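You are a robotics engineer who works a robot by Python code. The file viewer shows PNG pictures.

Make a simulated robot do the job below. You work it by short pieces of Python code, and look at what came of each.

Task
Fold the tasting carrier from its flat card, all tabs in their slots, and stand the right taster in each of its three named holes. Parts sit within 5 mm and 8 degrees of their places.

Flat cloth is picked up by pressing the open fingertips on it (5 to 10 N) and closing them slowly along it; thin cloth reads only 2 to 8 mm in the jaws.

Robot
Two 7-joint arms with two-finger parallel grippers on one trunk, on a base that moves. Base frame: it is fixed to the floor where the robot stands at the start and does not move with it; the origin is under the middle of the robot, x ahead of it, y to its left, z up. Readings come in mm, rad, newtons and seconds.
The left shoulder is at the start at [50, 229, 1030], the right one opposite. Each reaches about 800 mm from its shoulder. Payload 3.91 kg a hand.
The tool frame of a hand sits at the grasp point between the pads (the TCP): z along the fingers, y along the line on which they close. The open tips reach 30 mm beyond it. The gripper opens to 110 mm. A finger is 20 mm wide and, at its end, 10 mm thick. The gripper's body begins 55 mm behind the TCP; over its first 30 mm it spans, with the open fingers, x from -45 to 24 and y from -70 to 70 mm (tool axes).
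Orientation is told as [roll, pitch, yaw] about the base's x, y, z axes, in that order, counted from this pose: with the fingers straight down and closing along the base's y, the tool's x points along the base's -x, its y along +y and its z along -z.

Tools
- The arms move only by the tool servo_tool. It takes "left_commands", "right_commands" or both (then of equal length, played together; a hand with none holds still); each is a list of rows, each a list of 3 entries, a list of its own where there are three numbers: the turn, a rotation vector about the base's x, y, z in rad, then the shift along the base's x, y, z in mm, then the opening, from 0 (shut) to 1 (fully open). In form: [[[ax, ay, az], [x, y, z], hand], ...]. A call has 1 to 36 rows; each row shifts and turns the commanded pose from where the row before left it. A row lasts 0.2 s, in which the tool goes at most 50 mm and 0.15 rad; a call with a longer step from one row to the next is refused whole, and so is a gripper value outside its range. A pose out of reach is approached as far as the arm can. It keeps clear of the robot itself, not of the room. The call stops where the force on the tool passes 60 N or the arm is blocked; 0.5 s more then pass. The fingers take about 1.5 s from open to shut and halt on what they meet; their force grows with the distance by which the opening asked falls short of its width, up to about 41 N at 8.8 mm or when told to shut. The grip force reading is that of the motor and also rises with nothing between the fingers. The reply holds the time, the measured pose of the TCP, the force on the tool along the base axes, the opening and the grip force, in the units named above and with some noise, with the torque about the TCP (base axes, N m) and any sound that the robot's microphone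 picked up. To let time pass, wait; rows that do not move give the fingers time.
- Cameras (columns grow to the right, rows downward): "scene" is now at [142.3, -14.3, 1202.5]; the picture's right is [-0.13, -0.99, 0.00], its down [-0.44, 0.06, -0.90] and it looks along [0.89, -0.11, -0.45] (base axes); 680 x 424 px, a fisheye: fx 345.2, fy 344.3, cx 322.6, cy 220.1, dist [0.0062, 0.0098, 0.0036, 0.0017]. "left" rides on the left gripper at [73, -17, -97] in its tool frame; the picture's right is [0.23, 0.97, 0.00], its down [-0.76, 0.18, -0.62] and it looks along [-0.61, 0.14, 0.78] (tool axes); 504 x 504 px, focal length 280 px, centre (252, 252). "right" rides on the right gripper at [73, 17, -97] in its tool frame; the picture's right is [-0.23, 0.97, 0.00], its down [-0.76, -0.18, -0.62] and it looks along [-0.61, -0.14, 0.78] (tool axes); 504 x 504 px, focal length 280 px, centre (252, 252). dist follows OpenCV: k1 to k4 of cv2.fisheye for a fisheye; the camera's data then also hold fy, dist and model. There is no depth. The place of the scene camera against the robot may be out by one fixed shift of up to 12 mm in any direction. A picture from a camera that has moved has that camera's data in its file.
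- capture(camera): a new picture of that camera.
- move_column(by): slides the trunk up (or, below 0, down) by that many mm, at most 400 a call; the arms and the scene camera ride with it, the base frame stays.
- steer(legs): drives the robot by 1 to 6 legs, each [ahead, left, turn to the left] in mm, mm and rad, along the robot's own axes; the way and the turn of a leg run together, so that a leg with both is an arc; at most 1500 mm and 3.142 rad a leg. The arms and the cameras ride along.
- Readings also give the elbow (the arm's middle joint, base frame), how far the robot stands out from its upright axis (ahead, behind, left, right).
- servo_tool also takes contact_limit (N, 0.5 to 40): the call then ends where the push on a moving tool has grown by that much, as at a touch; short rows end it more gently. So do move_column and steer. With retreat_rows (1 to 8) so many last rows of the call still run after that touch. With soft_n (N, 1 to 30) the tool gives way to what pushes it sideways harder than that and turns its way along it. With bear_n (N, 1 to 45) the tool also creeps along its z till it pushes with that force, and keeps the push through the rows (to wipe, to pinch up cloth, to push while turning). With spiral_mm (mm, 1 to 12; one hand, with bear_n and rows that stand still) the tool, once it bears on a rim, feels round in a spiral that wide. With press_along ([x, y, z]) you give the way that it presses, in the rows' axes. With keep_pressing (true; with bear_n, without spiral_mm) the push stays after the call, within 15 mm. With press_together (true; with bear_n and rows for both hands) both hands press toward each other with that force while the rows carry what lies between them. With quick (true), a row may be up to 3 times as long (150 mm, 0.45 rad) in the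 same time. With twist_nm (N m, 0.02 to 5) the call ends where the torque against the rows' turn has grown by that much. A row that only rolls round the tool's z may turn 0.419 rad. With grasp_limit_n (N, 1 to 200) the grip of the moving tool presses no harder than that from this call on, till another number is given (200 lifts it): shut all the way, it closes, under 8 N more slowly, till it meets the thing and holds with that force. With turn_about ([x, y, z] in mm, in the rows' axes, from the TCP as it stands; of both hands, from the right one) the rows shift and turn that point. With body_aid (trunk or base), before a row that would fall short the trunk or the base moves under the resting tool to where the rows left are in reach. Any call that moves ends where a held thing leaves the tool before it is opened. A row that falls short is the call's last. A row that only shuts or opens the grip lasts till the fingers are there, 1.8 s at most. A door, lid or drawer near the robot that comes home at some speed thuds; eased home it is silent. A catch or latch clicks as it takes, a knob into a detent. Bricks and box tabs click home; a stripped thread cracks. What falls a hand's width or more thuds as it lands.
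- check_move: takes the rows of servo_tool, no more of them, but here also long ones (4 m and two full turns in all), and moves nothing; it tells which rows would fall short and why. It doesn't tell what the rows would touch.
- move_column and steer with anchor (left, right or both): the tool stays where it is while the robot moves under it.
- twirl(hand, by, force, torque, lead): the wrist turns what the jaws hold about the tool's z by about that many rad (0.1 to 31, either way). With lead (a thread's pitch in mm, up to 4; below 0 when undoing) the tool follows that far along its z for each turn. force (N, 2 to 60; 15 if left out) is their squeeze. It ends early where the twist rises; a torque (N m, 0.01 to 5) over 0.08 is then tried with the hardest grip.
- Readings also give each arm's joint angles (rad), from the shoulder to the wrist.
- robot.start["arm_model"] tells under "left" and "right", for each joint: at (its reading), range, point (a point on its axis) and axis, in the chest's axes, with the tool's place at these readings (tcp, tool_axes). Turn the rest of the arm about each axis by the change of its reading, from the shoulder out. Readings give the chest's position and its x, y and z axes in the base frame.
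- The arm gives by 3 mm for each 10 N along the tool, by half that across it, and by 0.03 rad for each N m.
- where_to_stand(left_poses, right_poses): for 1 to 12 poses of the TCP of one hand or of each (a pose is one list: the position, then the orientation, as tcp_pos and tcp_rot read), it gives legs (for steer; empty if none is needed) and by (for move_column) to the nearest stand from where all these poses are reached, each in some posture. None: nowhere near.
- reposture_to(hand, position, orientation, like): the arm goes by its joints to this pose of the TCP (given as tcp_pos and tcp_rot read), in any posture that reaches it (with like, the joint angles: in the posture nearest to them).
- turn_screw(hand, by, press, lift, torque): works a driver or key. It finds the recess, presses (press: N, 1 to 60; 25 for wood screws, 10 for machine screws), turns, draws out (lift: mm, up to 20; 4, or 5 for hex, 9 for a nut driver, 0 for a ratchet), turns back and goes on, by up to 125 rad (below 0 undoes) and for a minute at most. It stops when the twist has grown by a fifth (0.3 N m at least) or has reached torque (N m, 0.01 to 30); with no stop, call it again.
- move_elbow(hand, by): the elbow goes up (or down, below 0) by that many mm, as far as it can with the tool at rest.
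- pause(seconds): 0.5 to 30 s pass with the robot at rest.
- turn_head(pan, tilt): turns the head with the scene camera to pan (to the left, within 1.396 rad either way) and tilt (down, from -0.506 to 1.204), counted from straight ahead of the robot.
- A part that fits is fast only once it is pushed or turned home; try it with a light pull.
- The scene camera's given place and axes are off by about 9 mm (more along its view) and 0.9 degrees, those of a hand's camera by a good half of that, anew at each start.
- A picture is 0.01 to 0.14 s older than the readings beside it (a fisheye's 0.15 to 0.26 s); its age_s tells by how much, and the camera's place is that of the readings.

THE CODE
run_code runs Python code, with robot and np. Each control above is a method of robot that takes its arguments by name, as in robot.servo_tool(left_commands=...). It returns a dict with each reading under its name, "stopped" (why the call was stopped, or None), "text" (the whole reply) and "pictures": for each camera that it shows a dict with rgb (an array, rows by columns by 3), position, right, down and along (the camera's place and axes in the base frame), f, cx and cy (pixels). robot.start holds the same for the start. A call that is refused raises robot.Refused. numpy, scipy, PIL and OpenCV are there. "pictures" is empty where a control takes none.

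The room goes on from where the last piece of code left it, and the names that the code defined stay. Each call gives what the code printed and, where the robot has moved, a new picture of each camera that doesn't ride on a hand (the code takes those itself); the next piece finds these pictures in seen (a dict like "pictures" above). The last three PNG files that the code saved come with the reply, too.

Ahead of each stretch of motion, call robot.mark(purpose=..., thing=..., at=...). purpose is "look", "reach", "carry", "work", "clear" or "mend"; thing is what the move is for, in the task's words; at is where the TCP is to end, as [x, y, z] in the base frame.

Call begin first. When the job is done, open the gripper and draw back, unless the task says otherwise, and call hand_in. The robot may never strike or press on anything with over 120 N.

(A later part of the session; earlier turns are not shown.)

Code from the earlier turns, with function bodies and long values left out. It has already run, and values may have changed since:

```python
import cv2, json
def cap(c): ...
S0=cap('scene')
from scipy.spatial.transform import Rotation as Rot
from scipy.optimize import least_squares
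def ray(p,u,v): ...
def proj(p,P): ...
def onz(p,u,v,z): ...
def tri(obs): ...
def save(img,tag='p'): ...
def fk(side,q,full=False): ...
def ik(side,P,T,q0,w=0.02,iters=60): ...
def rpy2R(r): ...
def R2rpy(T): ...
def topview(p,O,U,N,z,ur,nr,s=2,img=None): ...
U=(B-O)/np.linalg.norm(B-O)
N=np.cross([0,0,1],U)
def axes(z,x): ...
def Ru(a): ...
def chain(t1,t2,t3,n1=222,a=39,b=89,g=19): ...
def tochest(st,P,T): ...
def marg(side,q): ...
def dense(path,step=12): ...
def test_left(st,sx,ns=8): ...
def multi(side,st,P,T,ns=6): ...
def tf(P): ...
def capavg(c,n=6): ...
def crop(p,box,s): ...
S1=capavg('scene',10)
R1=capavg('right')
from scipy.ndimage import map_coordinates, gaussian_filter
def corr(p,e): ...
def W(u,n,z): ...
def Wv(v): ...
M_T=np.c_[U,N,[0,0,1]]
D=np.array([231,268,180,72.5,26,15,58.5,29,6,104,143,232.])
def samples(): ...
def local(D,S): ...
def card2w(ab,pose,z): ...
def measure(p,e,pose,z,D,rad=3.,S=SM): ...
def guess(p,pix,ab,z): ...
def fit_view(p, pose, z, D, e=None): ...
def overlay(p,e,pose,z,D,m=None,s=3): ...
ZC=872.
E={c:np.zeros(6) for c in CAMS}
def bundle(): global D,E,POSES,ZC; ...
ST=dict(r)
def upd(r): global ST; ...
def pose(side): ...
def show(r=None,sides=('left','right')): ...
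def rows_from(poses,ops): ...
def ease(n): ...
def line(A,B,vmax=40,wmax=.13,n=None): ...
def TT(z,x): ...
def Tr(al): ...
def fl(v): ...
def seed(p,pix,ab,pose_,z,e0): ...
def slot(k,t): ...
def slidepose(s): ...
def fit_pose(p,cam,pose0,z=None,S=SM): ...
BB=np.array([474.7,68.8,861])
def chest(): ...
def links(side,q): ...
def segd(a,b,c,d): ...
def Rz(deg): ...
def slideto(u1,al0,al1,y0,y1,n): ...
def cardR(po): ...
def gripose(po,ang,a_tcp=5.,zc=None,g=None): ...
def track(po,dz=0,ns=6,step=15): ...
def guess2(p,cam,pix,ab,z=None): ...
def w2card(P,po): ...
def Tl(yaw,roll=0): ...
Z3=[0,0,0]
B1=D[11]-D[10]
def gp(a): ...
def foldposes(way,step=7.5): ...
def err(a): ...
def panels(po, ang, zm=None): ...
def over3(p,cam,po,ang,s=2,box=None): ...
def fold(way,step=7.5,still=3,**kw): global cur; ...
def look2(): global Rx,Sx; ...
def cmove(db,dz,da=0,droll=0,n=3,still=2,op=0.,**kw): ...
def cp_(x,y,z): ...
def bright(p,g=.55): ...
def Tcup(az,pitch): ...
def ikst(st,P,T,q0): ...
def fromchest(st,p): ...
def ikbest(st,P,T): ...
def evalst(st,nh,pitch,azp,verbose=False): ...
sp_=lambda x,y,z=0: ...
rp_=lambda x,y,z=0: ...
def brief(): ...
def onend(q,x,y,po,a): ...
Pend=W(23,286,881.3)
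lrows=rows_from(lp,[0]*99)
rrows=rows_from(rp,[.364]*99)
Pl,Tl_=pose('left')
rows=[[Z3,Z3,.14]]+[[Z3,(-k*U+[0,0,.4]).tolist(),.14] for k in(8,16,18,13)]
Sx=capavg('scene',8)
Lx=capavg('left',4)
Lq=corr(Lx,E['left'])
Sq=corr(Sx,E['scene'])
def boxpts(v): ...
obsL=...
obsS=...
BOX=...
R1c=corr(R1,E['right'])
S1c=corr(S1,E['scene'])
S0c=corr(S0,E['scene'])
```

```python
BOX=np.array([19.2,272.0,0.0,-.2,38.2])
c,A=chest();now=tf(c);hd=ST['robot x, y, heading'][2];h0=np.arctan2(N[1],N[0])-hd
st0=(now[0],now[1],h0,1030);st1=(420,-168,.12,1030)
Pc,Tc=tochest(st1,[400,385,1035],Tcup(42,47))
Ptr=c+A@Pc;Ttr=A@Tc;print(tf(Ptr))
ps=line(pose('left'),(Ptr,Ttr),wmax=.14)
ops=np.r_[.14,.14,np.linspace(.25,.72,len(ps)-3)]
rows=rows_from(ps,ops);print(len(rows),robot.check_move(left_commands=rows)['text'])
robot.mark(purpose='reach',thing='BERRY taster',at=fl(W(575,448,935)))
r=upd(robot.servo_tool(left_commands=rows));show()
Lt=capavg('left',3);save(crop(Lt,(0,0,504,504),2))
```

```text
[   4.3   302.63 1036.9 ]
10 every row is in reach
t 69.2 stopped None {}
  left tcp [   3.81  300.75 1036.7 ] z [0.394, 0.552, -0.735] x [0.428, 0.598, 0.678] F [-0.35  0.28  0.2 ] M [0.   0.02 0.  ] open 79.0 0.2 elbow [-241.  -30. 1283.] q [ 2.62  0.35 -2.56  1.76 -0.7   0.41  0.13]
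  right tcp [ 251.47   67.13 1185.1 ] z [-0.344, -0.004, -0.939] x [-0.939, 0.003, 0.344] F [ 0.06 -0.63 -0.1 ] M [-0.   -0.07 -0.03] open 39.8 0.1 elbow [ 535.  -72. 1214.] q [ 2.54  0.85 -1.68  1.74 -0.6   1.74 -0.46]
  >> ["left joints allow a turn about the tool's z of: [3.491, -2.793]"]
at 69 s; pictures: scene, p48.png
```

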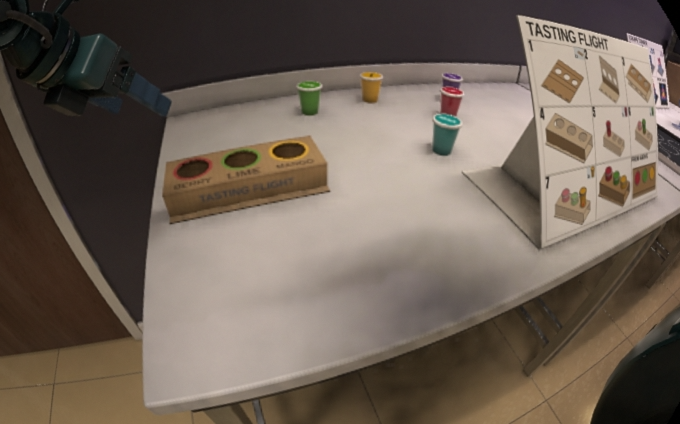

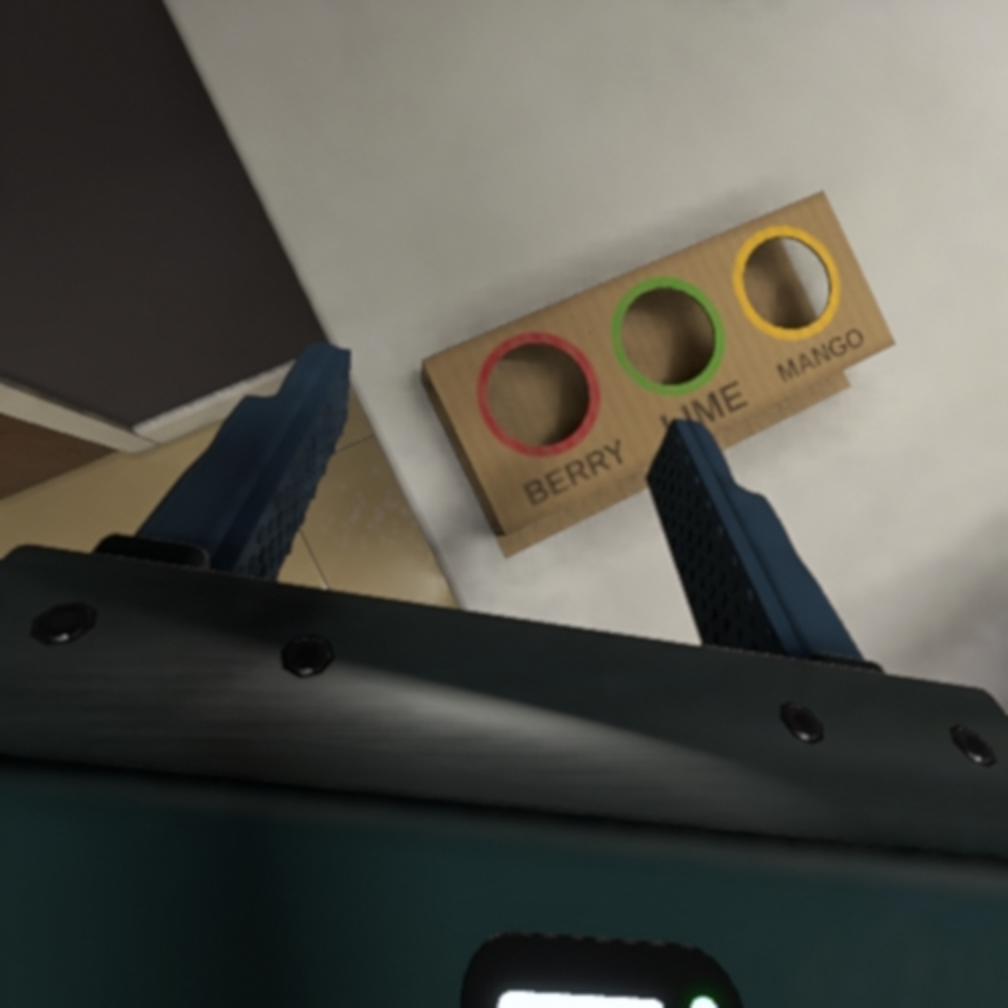

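```python
def legto(st_from,st_to):
    u,n,h=st_from[:3];f=np.array([np.sin(h),np.cos(h)]);l=np.array([-np.cos(h),np.sin(h)]);d=np.array(st_to[:2])-[u,n];th=-(st_to[2]-h)
    d=np.array([d@f,d@l])
    if abs(th)>1e-4:d=np.linalg.solve(np.array([[np.sin(th)/th,-(1-np.cos(th))/th],[(1-np.cos(th))/th,np.sin(th)/th]]),d)
    return [float(d[0]),float(d[1]),float(th)]
mid=(240,-243,h0)
legs=[legto(st0,mid),legto(mid,st1)];print(legs)
r=upd(robot.steer(legs=legs));show();print(tf(ST['chest position']),ST['robot x, y, heading'])
Lt2=capavg('left',4);St2=capavg('scene',5);save(crop(Lt2,(0,0,504,504),2))
```

```text
[[2.721774358749768, -154.57316771688016, -0.0], [86.25636929435629, -175.00237185147535, -0.11370039821509953]]
t 73.0 stopped None {}
  left tcp [ 402.65  381.48 1036.2 ] z [0.458, 0.502, -0.734] x [0.494, 0.542, 0.679] F [-0.13  0.05 -0.1 ] M [ 0.02 -0.    0.03] open 79.0 0.1 elbow [ 125.   79. 1281.] q [ 2.62  0.35 -2.56  1.75 -0.7   0.41  0.13]
  right tcp [ 620.45  122.47 1186.1 ] z [-0.341, 0.033, -0.939] x [-0.933, 0.109, 0.343] F [-0.88  0.26 -0.1 ] M [ 0.03 -0.01 -0.02] open 39.8 0.2 elbow [ 889.  -48. 1216.] q [ 2.54  0.85 -1.68  1.74 -0.6   1.74 -0.46]
[ 419.88 -169.83 1034.6 ] [364.7, -185.4, -0.535]
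at 73 s; pictures: scene, p49.png
```

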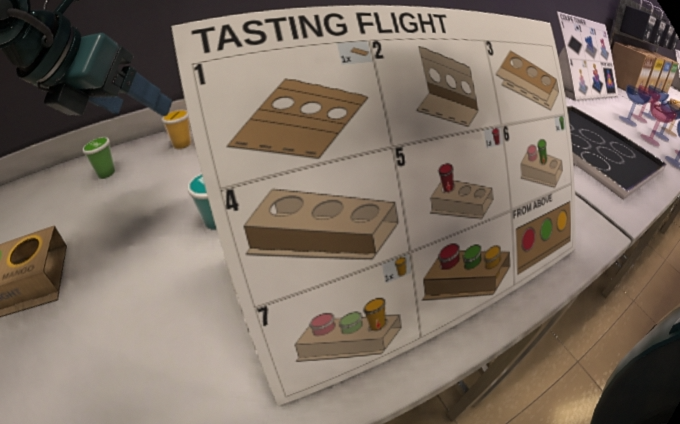

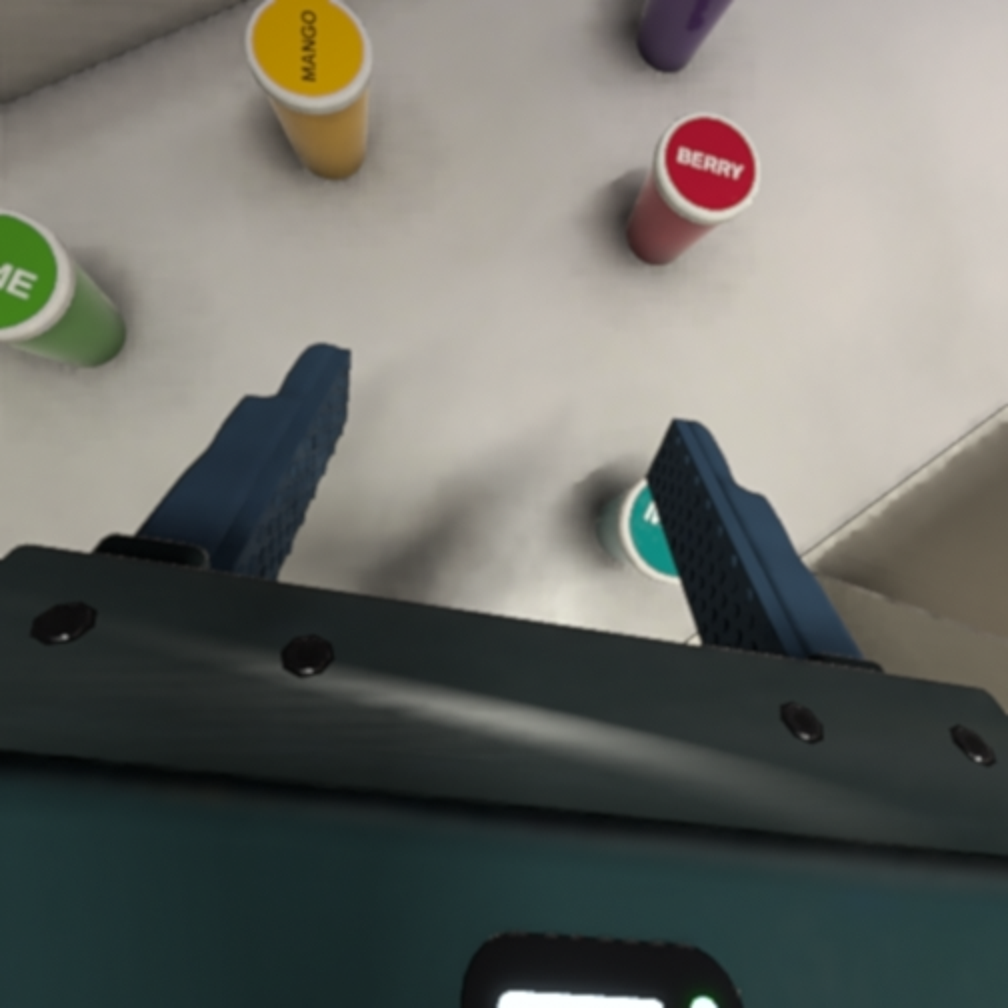

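```python
save(crop(St2,(170,0,590,410),3.2))
HUE={'red':(170,8),'yellow':(16,30),'green':(40,70),'teal':(78,98)}
def lidpts(p,col,near,rad=60):
    hsv=cv2.cvtColor(p['rgb'],cv2.COLOR_RGB2HSV).astype(int);a,b=HUE[col];H=hsv[...,0]
    m=(((H>=a)&(H<=b)) if a<b else ((H>=a)|(H<=b)))&(hsv[...,1]>165)&(hsv[...,2]>60)
    n,lab,stt,cen=cv2.connectedComponentsWithStats(m.astype(np.uint8))
    k=min((i for i in range(1,n) if stt[i,4]>150),key=lambda i:np.linalg.norm(cen[i]-near))
    cs,_=cv2.findContours((lab==k).astype(np.uint8),cv2.RETR_EXTERNAL,cv2.CHAIN_APPROX_NONE)
    return max(cs,key=len)[:,0].astype(float)
def circ(X):
    f=lambda v:np.linalg.norm(X-v[:2],axis=1)-v[2]
    r=least_squares(f,np.r_[X.mean(0),20],loss='cauchy',f_scale=.5);return r.x,np.median(abs(r.fun))
def lid(p,col,guess,z,cam='left'):
    q=corr(p,E[cam]);near=proj(q,W(*guess,z))[0];pts=lidpts(p,col,near)
    return circ(np.array([tf(onz(q,x,y,z))[:2] for x,y in pts]))
for z in(920,922):
    for col,g in(('red',(586,459)),('yellow',(452,585))):print(z,col,lid(Lt2,col,g,z))
q=corr(Lt2,E['left'])
print('red rim',circ(np.array([tf(onz(q,x/2-.5,y/2-.5,919.5))[:2] for x,y in[(703,113),(760,175),(745,210),(735,122),(672,126),(655,165)]])))
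print('red foot',circ(np.array([tf(onz(q,x/2-.5,y/2-.5,860.5))[:2] for x,y in[(628,237),(635,256),(655,265),(672,261)]])))
print('green',tf(onz(q,0,272/2,920.5)))
robot.mark(purpose='look',thing='tasters and carrier',at=fl(pose('left')[0]))
r=upd(robot.turn_head(pan=.55,tilt=.6))
```

```text
920 red (array([589.06, 462.74,  21.24]), np.float64(0.20657609963540047))
920 yellow (array([452.3 , 590.15,  21.9 ]), np.float64(0.23862683813926466))
922 red (array([587.29, 462.07,  21.06]), np.float64(0.204956863013809))
922 yellow (array([451.69, 588.4 ,  21.71]), np.float64(0.2363220195165887))
red rim (array([587.65, 462.2 ,  26.7 ]), np.float64(0.12928892399125225))
red foot (array([585.13, 460.76,  16.19]), np.float64(0.2426460267948407))
green [299.6  558.03 920.5 ]
at 75 s; pictures: scene, p50.png
```

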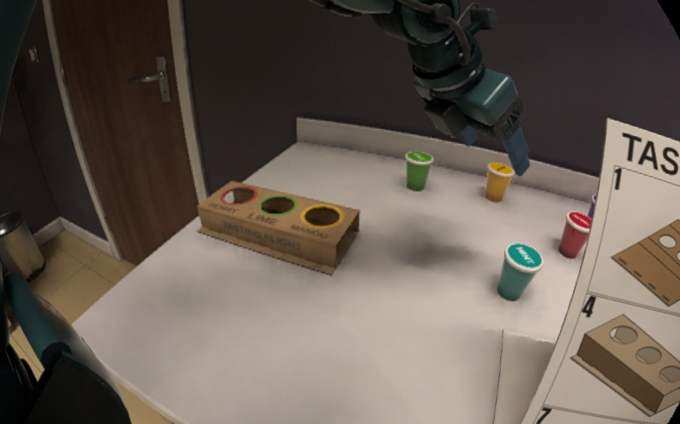

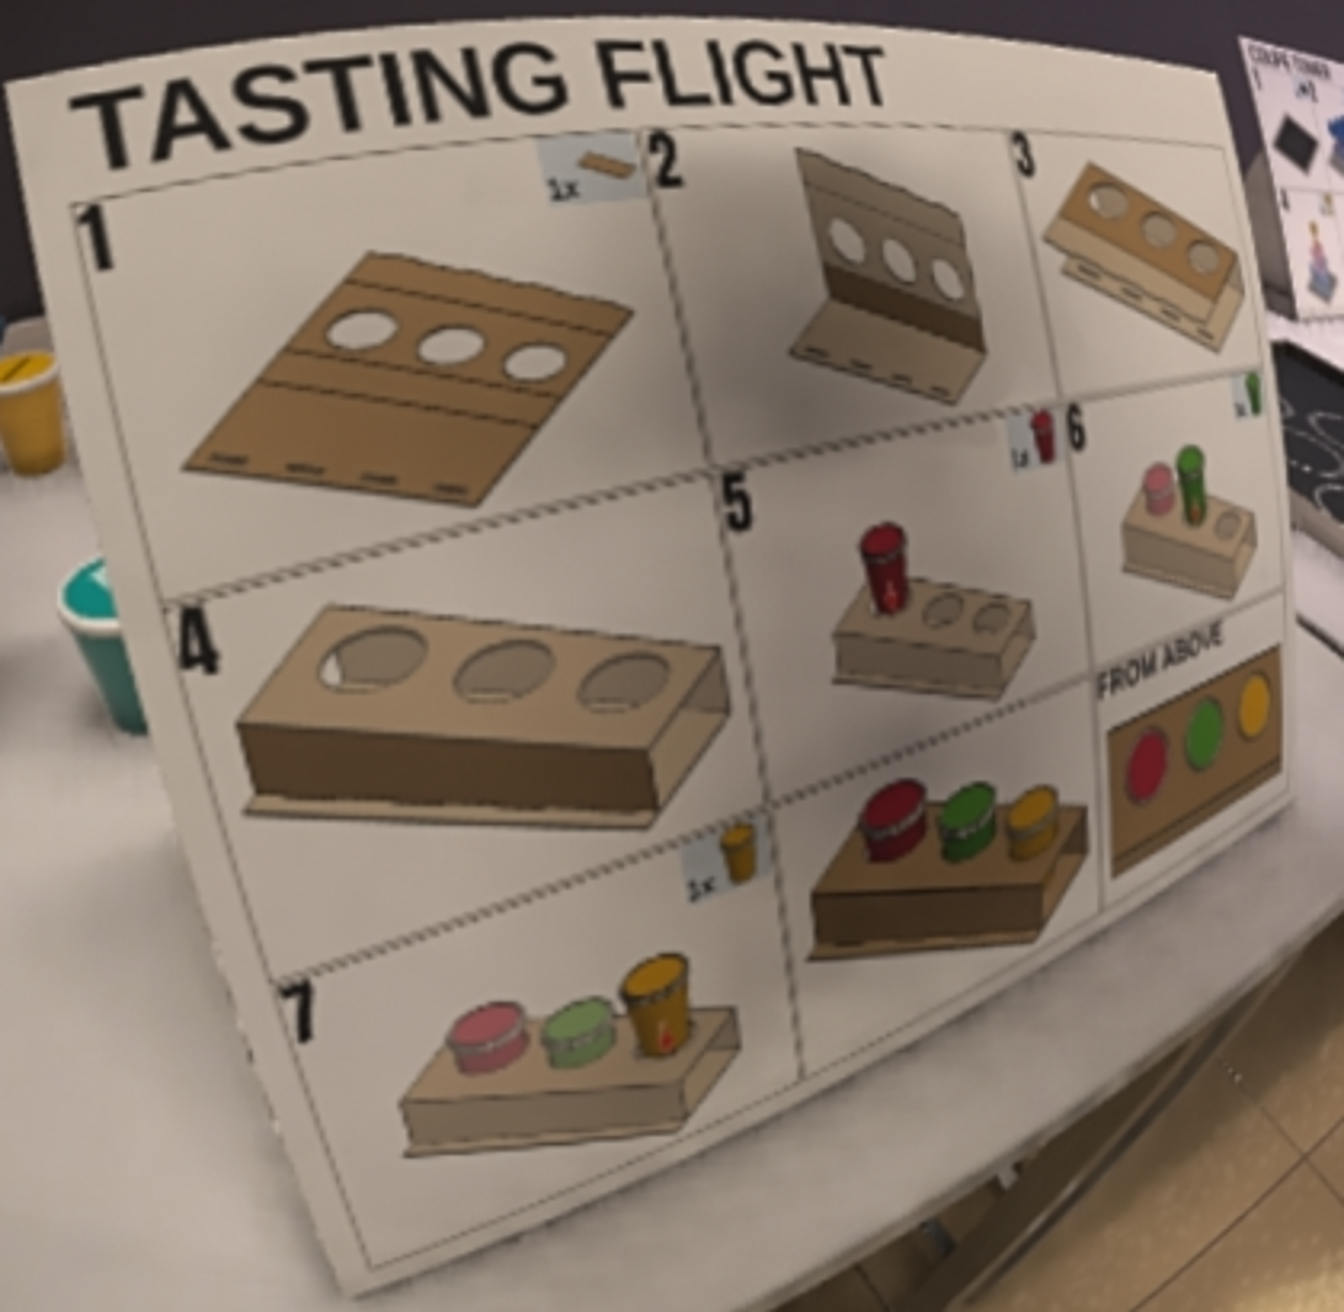

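```python
St3=capavg('scene',6);Sq=corr(St3,E['scene'])
X,res=tri([(Sq,608.5,118.5),(S1c,519.3,14),(corr(St2,E['scene']),170+5/3.2-.5,80/3.2-.5)]);BT=tf(X);print('board top corner',BT,res)
X,res=tri([(Sq,577.5,218.5),(corr(Lt2,E['left']),709/2-.5,163/2-.5)]);print('red lid',tf(X),res)
def cuppose(c,az,pitch=47,back=0,up=0):
    T=M_T@Tcup(az,pitch);return W(*c)-(20+back)*T[:,2]+[0,0,up],T
c,A=chest();q=np.array(ST['left_joint angles'])
ps=line(pose('left'),cuppose((586,461,920.5),45,back=45))+[cuppose((586,461,920.5),45)]
for Pp,Tp in ps[1:]:
    q,e1,e2=ik('left',A.T@(Pp-c),A.T@Tp,q,w=0);Lk=links('left',q);print(q,Lk[3].round(),Lk[5].round(),segd(Lk[3],Lk[5],BB,BT).round(),round(e1,1))
print(robot.check_move(left_commands=rows_from(ps[:-1],[.72]*99))['text'])
```

```text
board top corner [ 470.57  214.88 1125.79] [1.4, 1.8, 1.1]
red lid [577.18 460.05 927.62] [3.5, 3.5]
[ 2.58  0.31 -2.55  1.72 -0.7   0.4   0.14] [ 137.   89. 1278.] [ 331.  292. 1169.] 165.0 0.0
[ 2.52  0.22 -2.53  1.65 -0.69  0.38  0.16] [ 165.  105. 1271.] [ 360.  302. 1156.] 144.0 0.0
[ 2.45  0.14 -2.51  1.57 -0.68  0.36  0.18] [ 192.  119. 1261.] [ 390.  312. 1142.] 128.0 0.0
[ 2.38  0.06 -2.49  1.47 -0.68  0.36  0.19] [ 219.  132. 1247.] [ 419.  323. 1128.] 115.0 0.0
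[ 2.31 -0.02 -2.48  1.36 -0.67  0.37  0.2 ] [ 245.  144. 1229.] [ 448.  333. 1114.] 103.0 0.0
[ 2.27 -0.05 -2.47  1.3  -0.67  0.39  0.19] [ 257.  150. 1219.] [ 463.  338. 1107.] 97.0 0.0
[ 2.13 -0.12 -2.47  1.13 -0.67  0.4   0.16] [ 280.  168. 1182.] [ 485.  360. 1074.] 96.0 0.0
every row is in reach
at 75 s; pictures: scene
```

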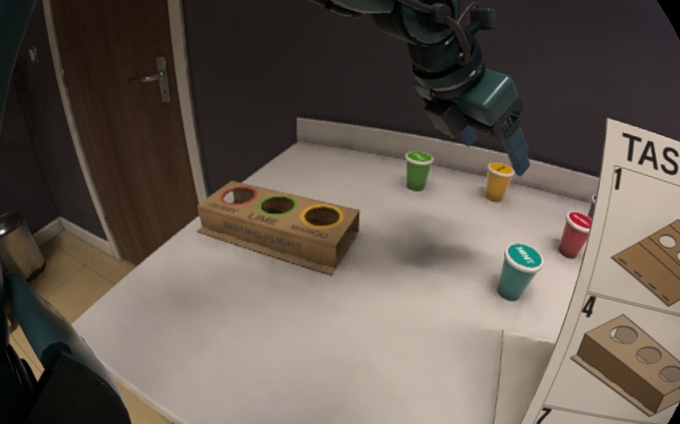

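```python
robot.mark(purpose='reach',thing='BERRY taster',at=fl(ps[-1][0]))
r=upd(robot.servo_tool(left_commands=rows_from(ps[:-1],[.72]*99)+[[Z3,Z3,.72]]));show(sides=['left'])
Lr=capavg('left',4);save(crop(Lr,(0,0,504,504),2))
def lid2(views,col,g):
    # one circle (centre, height, radius) through the lid outlines of several pictures
    qs=[corr(p,E['left']) for p in views];pts=[lidpts(p,col,proj(q,W(*g,922))[0]) for p,q in zip(views,qs)]
    def f(v):
        out=[]
        for q,pp in zip(qs,pts):
            pp=pp[::max(1,len(pp)//60)]
            out.append(np.linalg.norm(np.array([tf(onz(q,x,y,v[2]))[:2] for x,y in pp])-v[:2],axis=1)-v[3])
        return np.concatenate(out)
    r=least_squares(f,[*g,922,21.5],loss='cauchy',f_scale=.7);return r.x,np.median(abs(r.fun))
print(lid(Lr,'red',(586,461),922),lid2([Lt2,Lr],'red',(586,461)))
```

```text
t 76.4 stopped None {}
  left tcp [554.6  429.34 969.4 ] z [0.483, 0.481, -0.732] x [0.513, 0.521, 0.682] F [-0.46 -0.2   0.1 ] M [-0.02  0.    0.04] open 79.0 0.0 elbow [ 227.  171. 1196.] q [ 2.16  0.07 -2.25  1.3  -1.1   0.51  0.44]
  >> ["left joints allow a turn about the tool's z of: [3.491, -2.967]"]
(array([630.74, 420.15,  21.79]), np.float64(0.19250862015906733)) (array([591.19, 463.45, 917.64,  21.44]), np.float64(17.264344915991984))
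at 76 s; pictures: scene, p51.png
```

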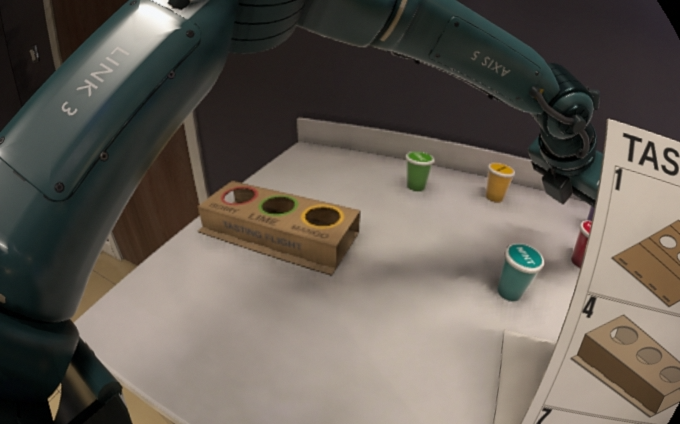

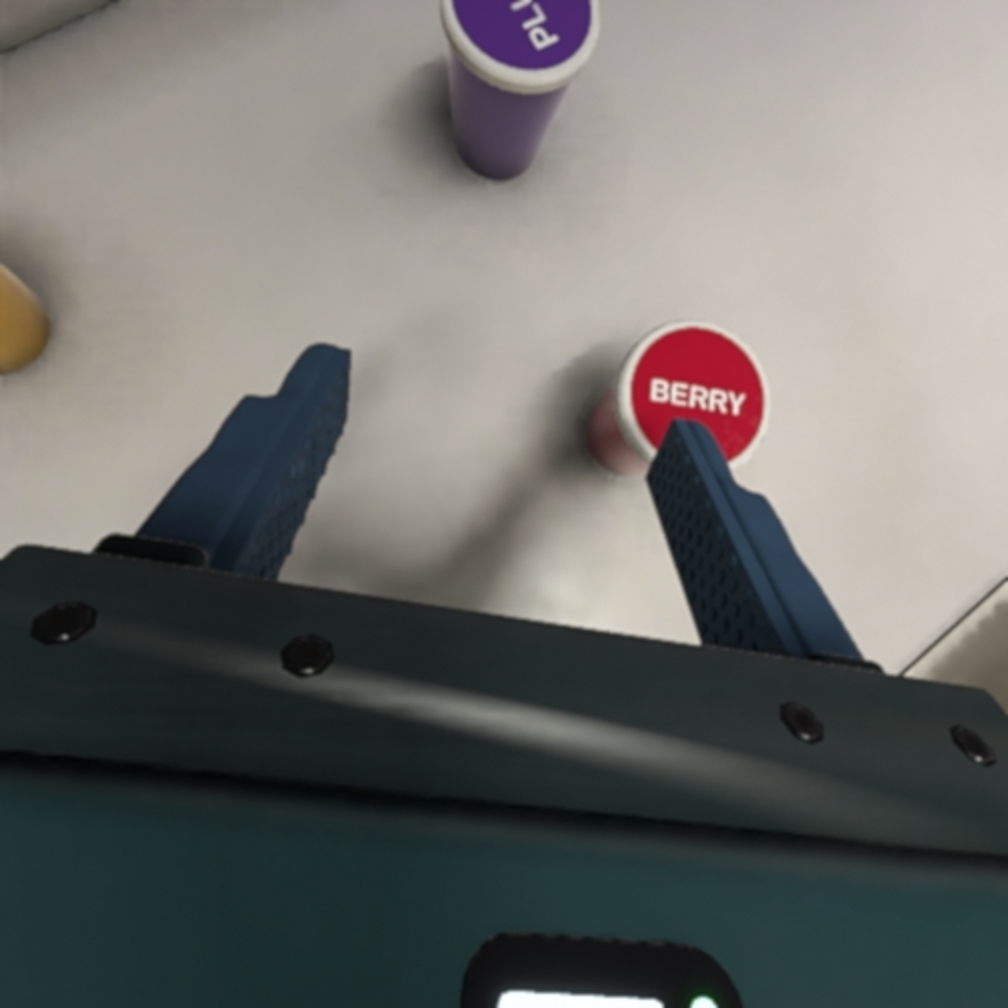

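```python
q=corr(Lr,E['left'])
print('purple lid edge fit',circ(np.array([tf(onz(q,x/2-.5,y/2-.5,922))[:2] for x,y in[(455,5),(470,42),(500,65),(530,70),(565,58),(590,25)]])))
Lr2=capavg('left',3);print('red again',lid(Lr2,'red',(631,420),922))
c,A=chest()
for az in(60,70,80):
    q=np.array(ST['left_joint angles'])
    ps=line(pose('left'),cuppose((630.7,420.2,920.5),az,back=45))+[cuppose((630.7,420.2,920.5),az)]
    for Pp,Tp in ps[1:]:
        q,e1,e2=ik('left',A.T@(Pp-c),A.T@Tp,q,w=0);Lk=links('left',q)
    print(az,q,Lk[3].round(),Lk[5].round(),segd(Lk[3],Lk[5],BB,BT).round(),round(e1,1),robot.check_move(left_commands=rows_from(ps[:-1],[.72]*99)+rows_from(line(ps[-2],ps[-1],n=3),[.72]*9))['text'])
```

```text
purple lid edge fit (array([654.81, 555.73,  21.11]), np.float64(0.167494174343215))
red again (array([630.75, 420.14,  21.79]), np.float64(0.19107035981117448))
60 [ 1.94 -0.01 -2.07  1.11 -1.04  0.58  0.06] [ 255.  195. 1136.] [ 507.  349. 1074.] 100.0 0.0 every row is in reach
70 [ 1.84  0.02 -1.92  1.02 -0.97  0.7  -0.28] [ 248.  205. 1108.] [ 496.  371. 1074.] 122.0 0.0 every row is in reach
80 [ 1.75  0.   -1.8   0.88 -0.9   0.85 -0.59] [ 254.  209. 1085.] [ 490.  395. 1074.] 138.0 0.0 every row is in reach
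at 76 s; pictures: scene
```

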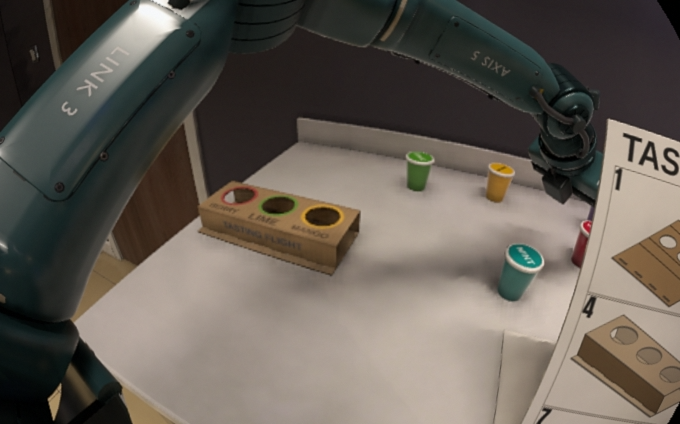

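```python
AZ=68
ps=line(pose('left'),cuppose((630.7,420.2,920.5),AZ,back=40),vmax=20)
robot.mark(purpose='reach',thing='BERRY taster',at=fl(cuppose((630.7,420.2,920.5),AZ)[0]))
r=upd(robot.servo_tool(left_commands=rows_from(ps,[.72]*99)+[[Z3,Z3,.72]]));show(sides=['left'])
Lr3=capavg('left',4);save(crop(Lr3,(100,80,400,340),3))
print(lid(Lr3,'red',(631,420),922),lid2([Lr,Lr3],'red',(631,420)))
```

```text
t 77.8 stopped None {}
  left tcp [590.78 406.99 963.4 ] z [0.629, 0.261, -0.732] x [0.68, 0.272, 0.681] F [-0.39  0.38 -0.4 ] M [ 0.02  0.01 -0.01] open 79.0 0.0 elbow [ 217.  201. 1138.] q [ 1.94  0.12 -1.95  1.18 -1.    0.68 -0.16]
  >> ["left joints allow a turn about the tool's z of: [2.967, -3.84]"]
(array([630.19, 421.01,  21.92]), np.float64(0.13845480412912536)) (array([628.83, 420.77, 925.53,  21.34]), np.float64(0.2502008321474438))
at 78 s; pictures: scene, p52.png
```

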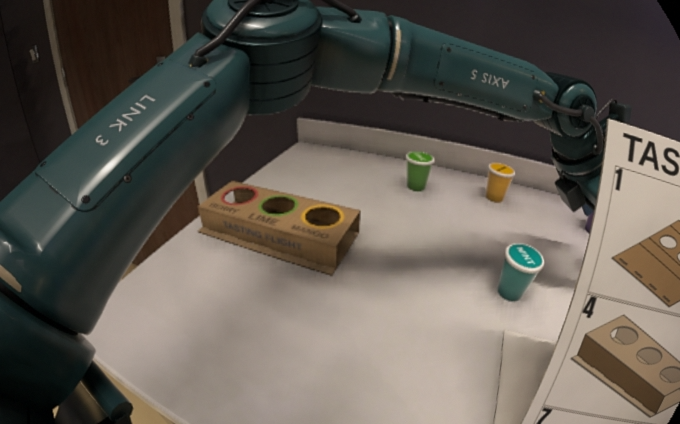

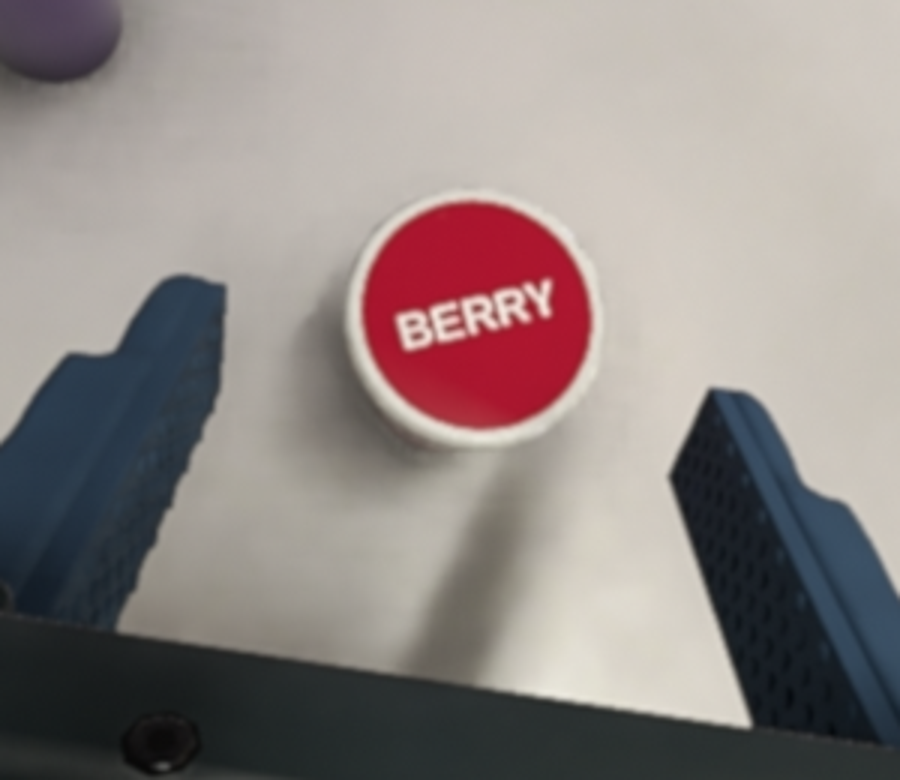

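```python
G=cuppose((629.3,420.8,921.5),AZ)
ps=line(pose('left'),G,n=4)
r=upd(robot.servo_tool(left_commands=rows_from(ps,[.72,.7,.66,.62])))
r=upd(robot.servo_tool(left_commands=[[Z3,Z3,0.]]*3,grasp_limit_n=8));show(sides=['left'])
Lg=capavg('left',4);save(crop(Lg,(100,80,400,340),3))
print(lid(Lg,'red',(631,420),924),lid2([Lr3,Lg],'red',(631,420)))
```

```text
t 81.1 stopped None {}
  left tcp [618.42 413.24 935.4 ] z [0.634, 0.253, -0.731] x [0.678, 0.274, 0.682] F [-0.29  0.42 -0.2 ] M [-0.    0.01  0.01] open 51.5 5.5 elbow [ 248.  206. 1112.] q [ 1.85  0.02 -1.94  1.05 -1.    0.67 -0.2 ]
  >> ["left joints allow a turn about the tool's z of: [2.793, -3.84]"]
(array([629.17, 419.78,  21.56]), np.float64(1.0692009033838055)) (array([625.68, 420.57, 934.74,  20.15]), np.float64(0.323081510858902))
at 81 s; pictures: scene, p53.png
```

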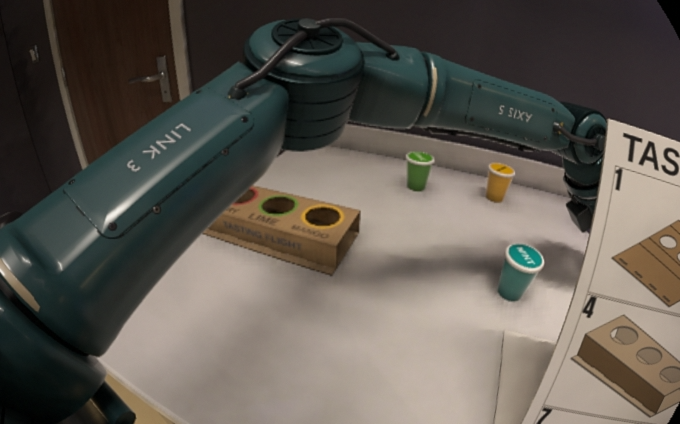

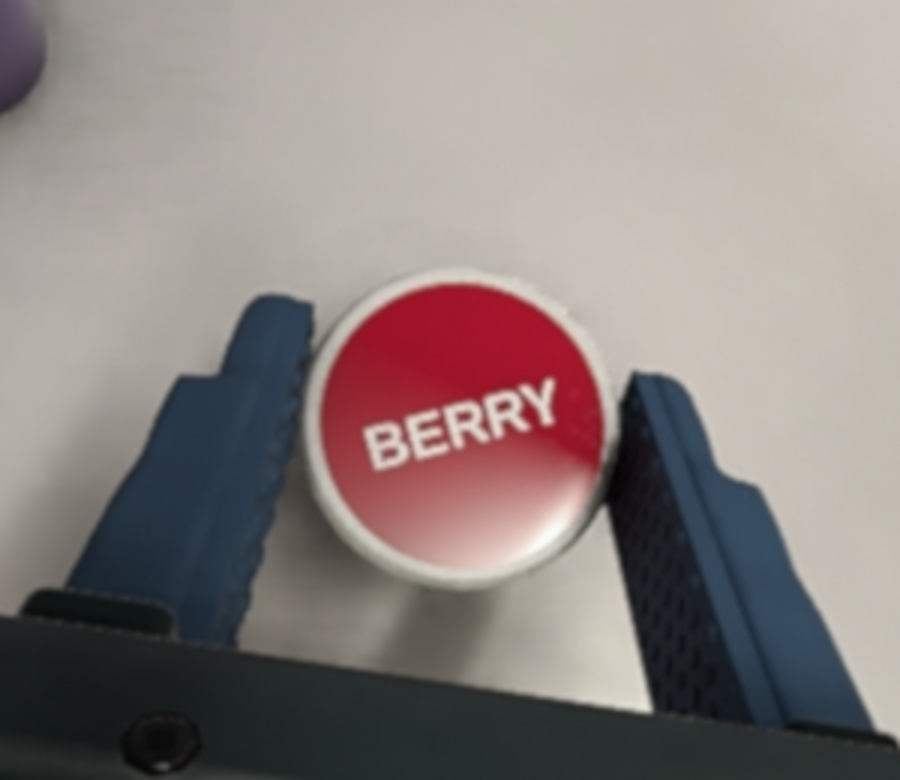

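```python
def rimfit(p,pix,z):
    q=corr(p,E['left']);return circ(np.array([tf(onz(q,x,y,z))[:2] for x,y in pix]))
pix=np.array([(460,268),(560,305),(610,375),(612,480),(560,555),(465,589),(370,560),(315,490),(304,420),(325,340),(385,287)])/3-.5+[100,80]
for z in(920,923,926):print(z,rimfit(Lg,pix,z))
cc=rimfit(Lg,pix,923)[0];Pl,Tl_=pose('left');INH=Tl_.T@(W(cc[0],cc[1],922)-Pl);print('cup in tool',INH)
def hole(k,box=None):
    box=BOX if box is None else box
    return tf(card2w(np.array([[D[0]/2+k*D[3],D[9]-(D[2]-D[10])]]),box[:3],ZC)[0])[:2]
def heldpose(c,az,pitch=47):
    T=M_T@Tcup(az,pitch);return W(*c)-T@INH,T
def spline(pts,Ts,vmax=44,wmax=.13):
    # smooth path through the points; the turn is spread over the way
    from scipy.interpolate import CubicSpline
    pts=np.array(pts);k=np.arange(len(pts));s=np.linspace(0,1,400)
    from math import comb
    n=len(pts)-1;X=sum(comb(n,i)*(s**i*(1-s)**(n-i))[:,None]*pts[i] for i in range(n+1))
    Ln=np.r_[0,np.cumsum(np.linalg.norm(np.diff(X,axis=0),axis=1))]
    rv=Rot.from_matrix(Ts[1]@Ts[0].T).as_rotvec()
    m=int(np.ceil(max(Ln[-1]/vmax,np.linalg.norm(rv)/wmax)))+3
    w=np.ones(m);w[[0,-1]]=.3;w[[1,-2]]=.7;f=np.r_[0,np.cumsum(w)/w.sum()]
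    return [(np.array([np.interp(x*Ln[-1],Ln,X[:,j]) for j in range(3)]),Rot.from_rotvec(rv*x).as_matrix()@Ts[0]) for x in f]
h=hole(-1);print(h)
Hv=heldpose((h[0],h[1],924+55),30)
ps=spline([Pl,Pl+[0,0,110],Pl+[0,0,110]-60*U,Hv[0]+[0,0,40]+80*U,Hv[0]+[0,0,45],Hv[0]],(Tl_,Hv[1]))
for P_,T_ in ps[:8]:print(tf(P_+T_@INH).round(),end=' ')
rows=rows_from(ps,[0]*99);print(len(rows),robot.check_move(left_commands=rows+rows_from(line(Hv,heldpose((h[0],h[1],924),30)),[0]*9))['text'])
```

```text
920 (array([629.55, 419.32,  26.12]), np.float64(0.13988611747226543))
923 (array([628.83, 419.46,  25.53]), np.float64(0.1370757883259337))
926 (array([628.11, 419.6 ,  24.94]), np.float64(0.13424344354158535))
cup in tool [-0.39 -1.92 17.97]
[ 62.05 337.49]
[629. 419. 922.] [628. 420. 934.] [623. 419. 961.] [597. 417. 990.] [ 560.  412. 1005.] [ 522.  406. 1012.] [ 483.  400. 1017.] [ 443.  394. 1019.] 18 every row is in reach
at 81 s; pictures: scene
```

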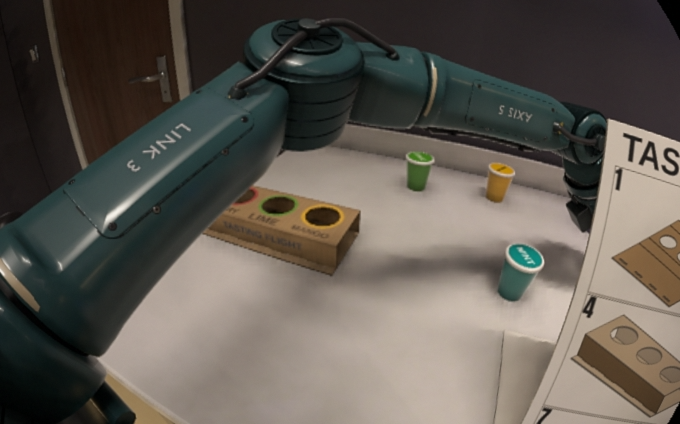

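```python
robot.mark(purpose='carry',thing='BERRY taster',at=fl(heldpose((h[0],h[1],924),30)[0]))
r=upd(robot.servo_tool(left_commands=rows+[[Z3,Z3,0.]]*2));show(sides=['left'])
Lh=capavg('left',4);Sh=capavg('scene',4);save(crop(Lh,(0,0,504,504),2.5));save(crop(Sh,(170,120,380,290),5))
```

```text
t 85.2 stopped None {}
  left tcp [ 56.58 327.78 991.8 ] z [0.335, 0.594, -0.731] x [0.368, 0.631, 0.682] F [-0.2   0.46 -0.6 ] M [ 0.01  0.02 -0.02] open 51.5 5.7 elbow [-107.  -46. 1027.] q [ 2.45  1.63 -2.09  1.92 -1.43  1.18 -0.09]
  >> ["left joints allow a turn about the tool's z of: [2.793, -2.967]"]
at 85 s; pictures: scene, p54.png, p55.png
```

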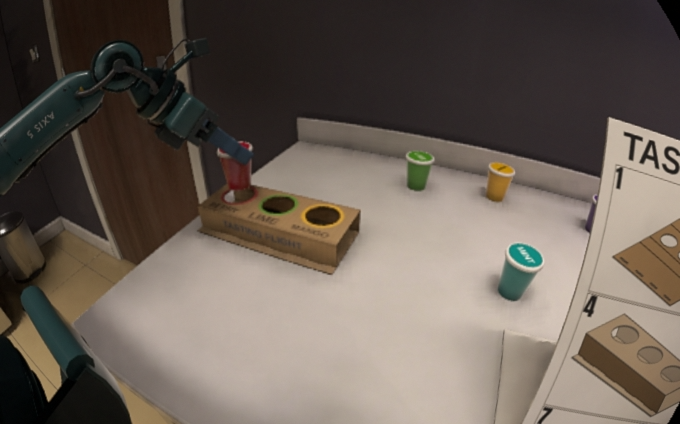

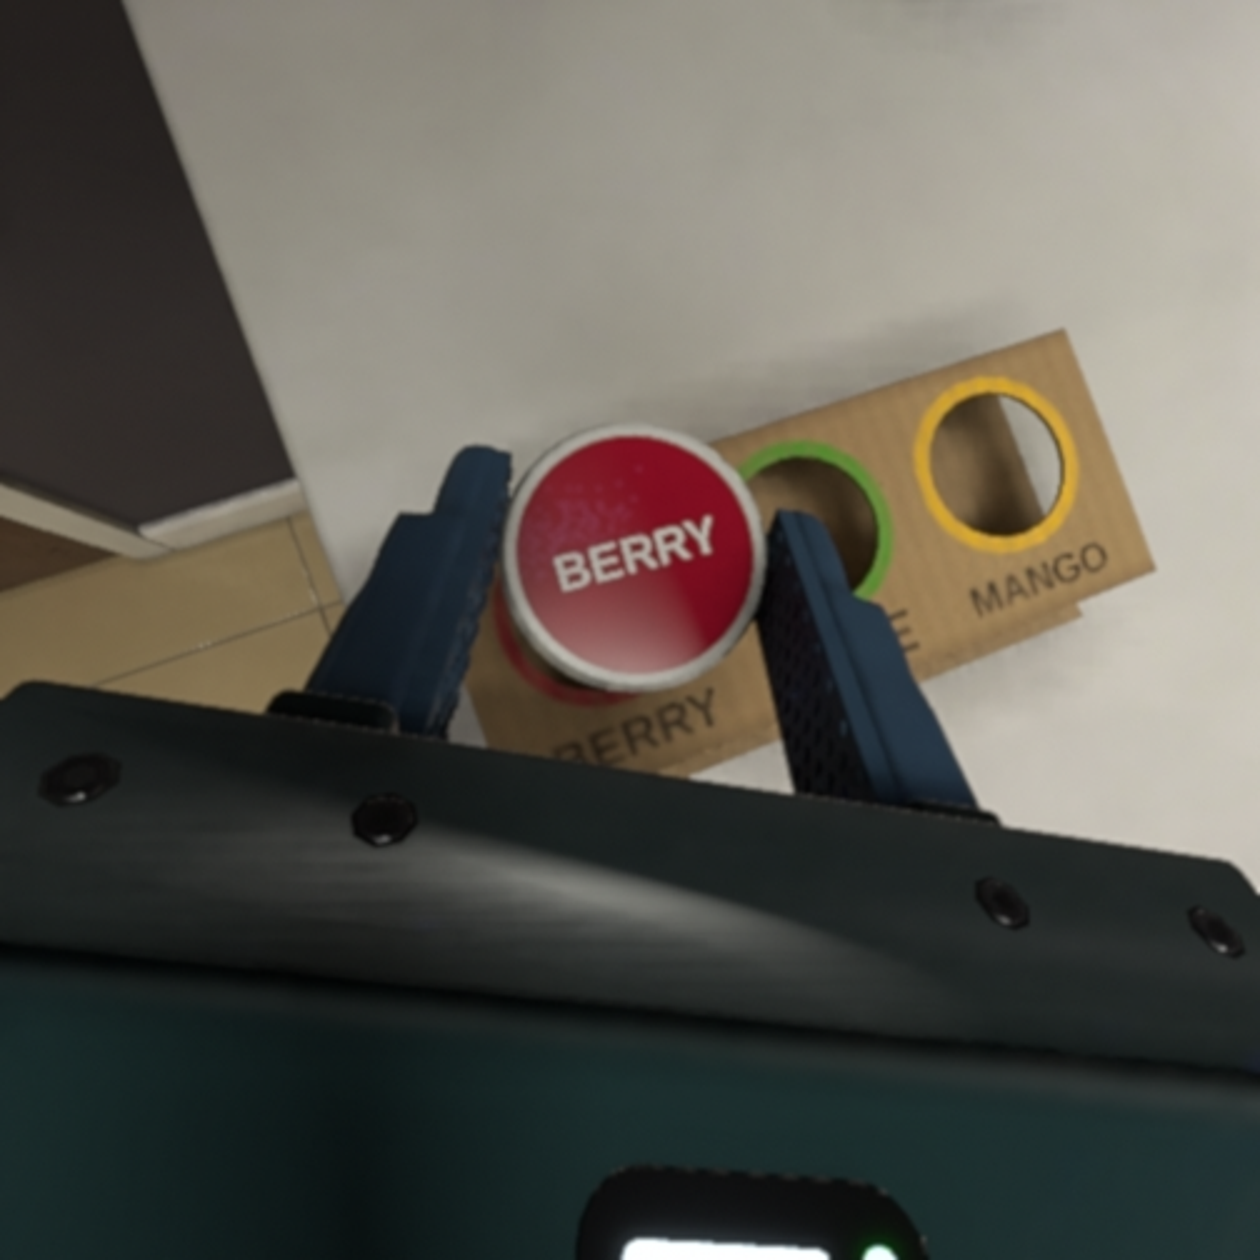

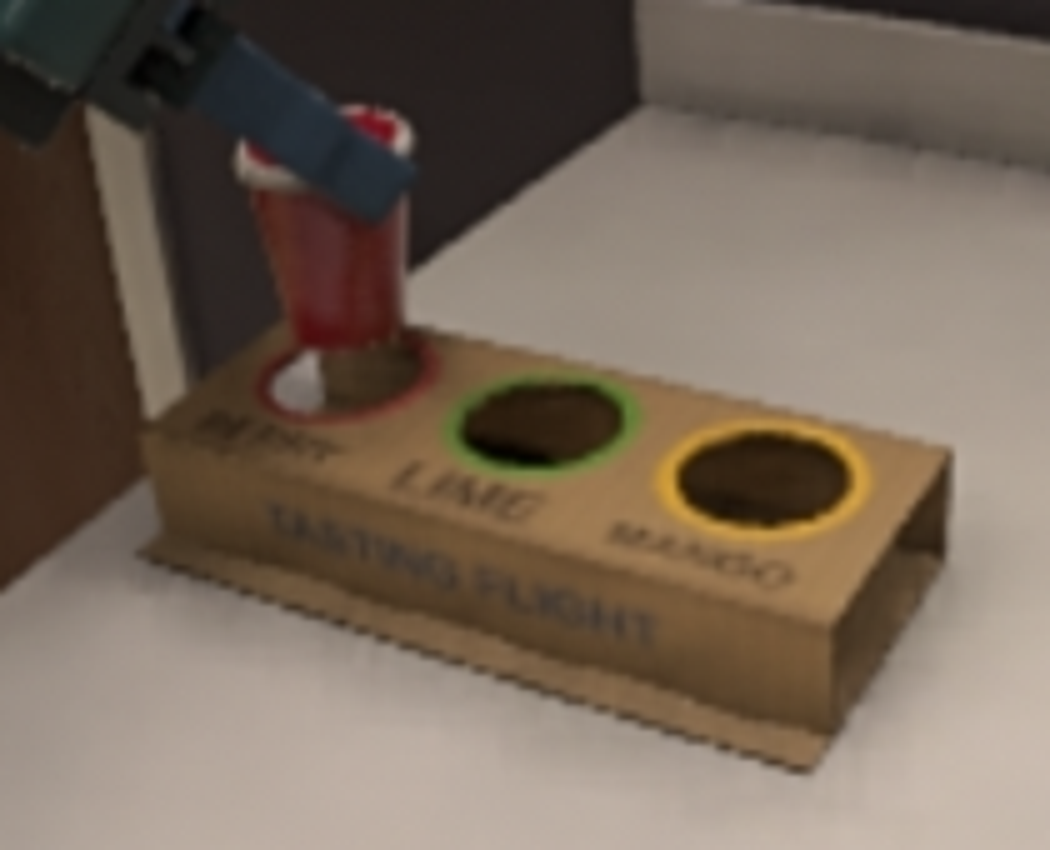

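```python
ZTOP=ZC+38.2
def on(p,pts,z,s=2.5):
    q=corr(p,E['left']);return np.array([tf(onz(q,x/s-.5,y/s-.5,z))[:2] for x,y in pts])
def ringfit(p,col,g,z=None,rr=(27,33)):
    # outer edge of a printed ring by radial search in the top plane
    z=ZTOP if z is None else z;q=corr(p,E['left']);im=p['rgb'].astype(float)
    ch={'yellow':im[...,0]-im[...,2],'green':im[...,1]-im[...,0],'red':im[...,0]-im[...,1]}[col];g=np.array(g,float);lum=im.mean(2)
    for it in range(3):
        X=[];rs=np.arange(rr[0]-(4 if it==0 else 0),rr[1]+(4 if it==0 else 0),.2)
        for t in np.linspace(0,2*np.pi,72,endpoint=False):
            d=np.array([np.cos(t),np.sin(t)]);px=proj(q,[W(*(g+r_*d),z) for r_ in rs]);v=map_coordinates(ch,[px[:,1],px[:,0]],order=1)
            rgb=np.array([map_coordinates(im[...,k],[px[-1:,1],px[-1:,0]],order=1)[0] for k in range(3)])
            gr=-np.gradient(gaussian_filter(v,2))/.2;j=gr.argmax()
            if gr[j]>8 and 0<j<len(rs)-1 and 20<rgb[0]-rgb[2]<90 and rgb[0]>rgb[1]>rgb[2]:X.append(g+rs[j]*d)
        if len(X)<8:return None
        v,res=circ(np.array(X));g=v[:2]
    return v,len(X),round(res,2)
print('yellow',ringfit(Lh,'yellow',hole(1)),'green',ringfit(Lh,'green',hole(0)))
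print('corners',on(Lh,[(1063,328),(1155,569)],ZTOP),'left edge',on(Lh,[(468,682),(488,742)],ZTOP),'far edge',on(Lh,[(715,443),(900,381)],ZTOP))
print('red arc',circ(on(Lh,[(497,605),(503,640),(525,677),(560,700),(595,707),(630,700)],ZTOP)))
Pl,Tl_=pose('left');zc=tf(Pl+Tl_@INH)[2]
print('held',tf(Pl+Tl_@INH),circ(on(Lh,[(635,423),(720,453),(762,520),(765,600),(720,667),(640,692),(560,670),(515,612),(503,550),(525,480),(570,440)],zc)))
```

```text
yellow (array([205.76, 338.12,  29.69]), 72, np.float64(0.1)) green (array([133.36, 338.03,  29.74]), 36, np.float64(0.18))
corners [[247.71 374.87]
 [248.05 286.18]] left edge [[ 19.35 329.91]
 [ 18.88 311.5 ]] far edge [[115.45 374.15]
 [182.84 374.79]]
red arc (array([ 62.1 , 337.49,  29.34]), np.float64(0.08014545687221997))
held [ 60.79 339.17 978.42] (array([ 63.8 , 339.33,  26.1 ]), np.float64(0.1448357770433013))
at 85 s; pictures: none, as the robot has not moved
```

```python
def lower(du,dn,zstand):
    z=pose('left')[0][2];dz=z-(zstand+6)
    rows=[[Z3,Wv([du,dn,-.16*dz]).tolist(),0.]]+[[Z3,[0,0,-k*dz],0.] for k in(.26,.26,.2,.12)]
    upd(robot.servo_tool(left_commands=rows));print(tf(pose('left')[0]),ST['left_contact_force'],ST['stopped'])
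    upd(robot.servo_tool(left_commands=[[Z3,[0,0,-2.],0.]]*5,contact_limit=2.5));show(sides=['left'])
lower(-1.5,-1.6,937.4)
Lh=capavg('left',3);Sh=capavg('scene',4);save(crop(Lh,(100,80,504,340),3));save(crop(Sh,(170,120,380,290),5))
```

```text
[ 56.46 325.1  944.1 ] [0.4, 0.5, -0.8] None
t 88.7 stopped stopped in row 5 (left hand): the force on the tool changed by as much as was asked; the commanded pose now lies on the row's line, as far along as the tool got {}
  left tcp [ 53.8  324.68 938.6 ] z [0.336, 0.594, -0.731] x [0.369, 0.631, 0.682] F [0.42 0.29 0.3 ] M [-0.03 -0.   -0.04] open 51.5 5.6 elbow [-108.  -65. 1008.] q [ 2.35  1.7  -2.14  1.97 -1.5   1.05 -0.12]
  >> ["left joints allow a turn about the tool's z of: [2.793, -3.142]", "stopped in row 5 (left hand): the force on the tool changed by as much as was asked; the commanded pose now lies on the row's line, as far along as the tool got"]
at 89 s; pictures: scene, p56.png, p57.png
```

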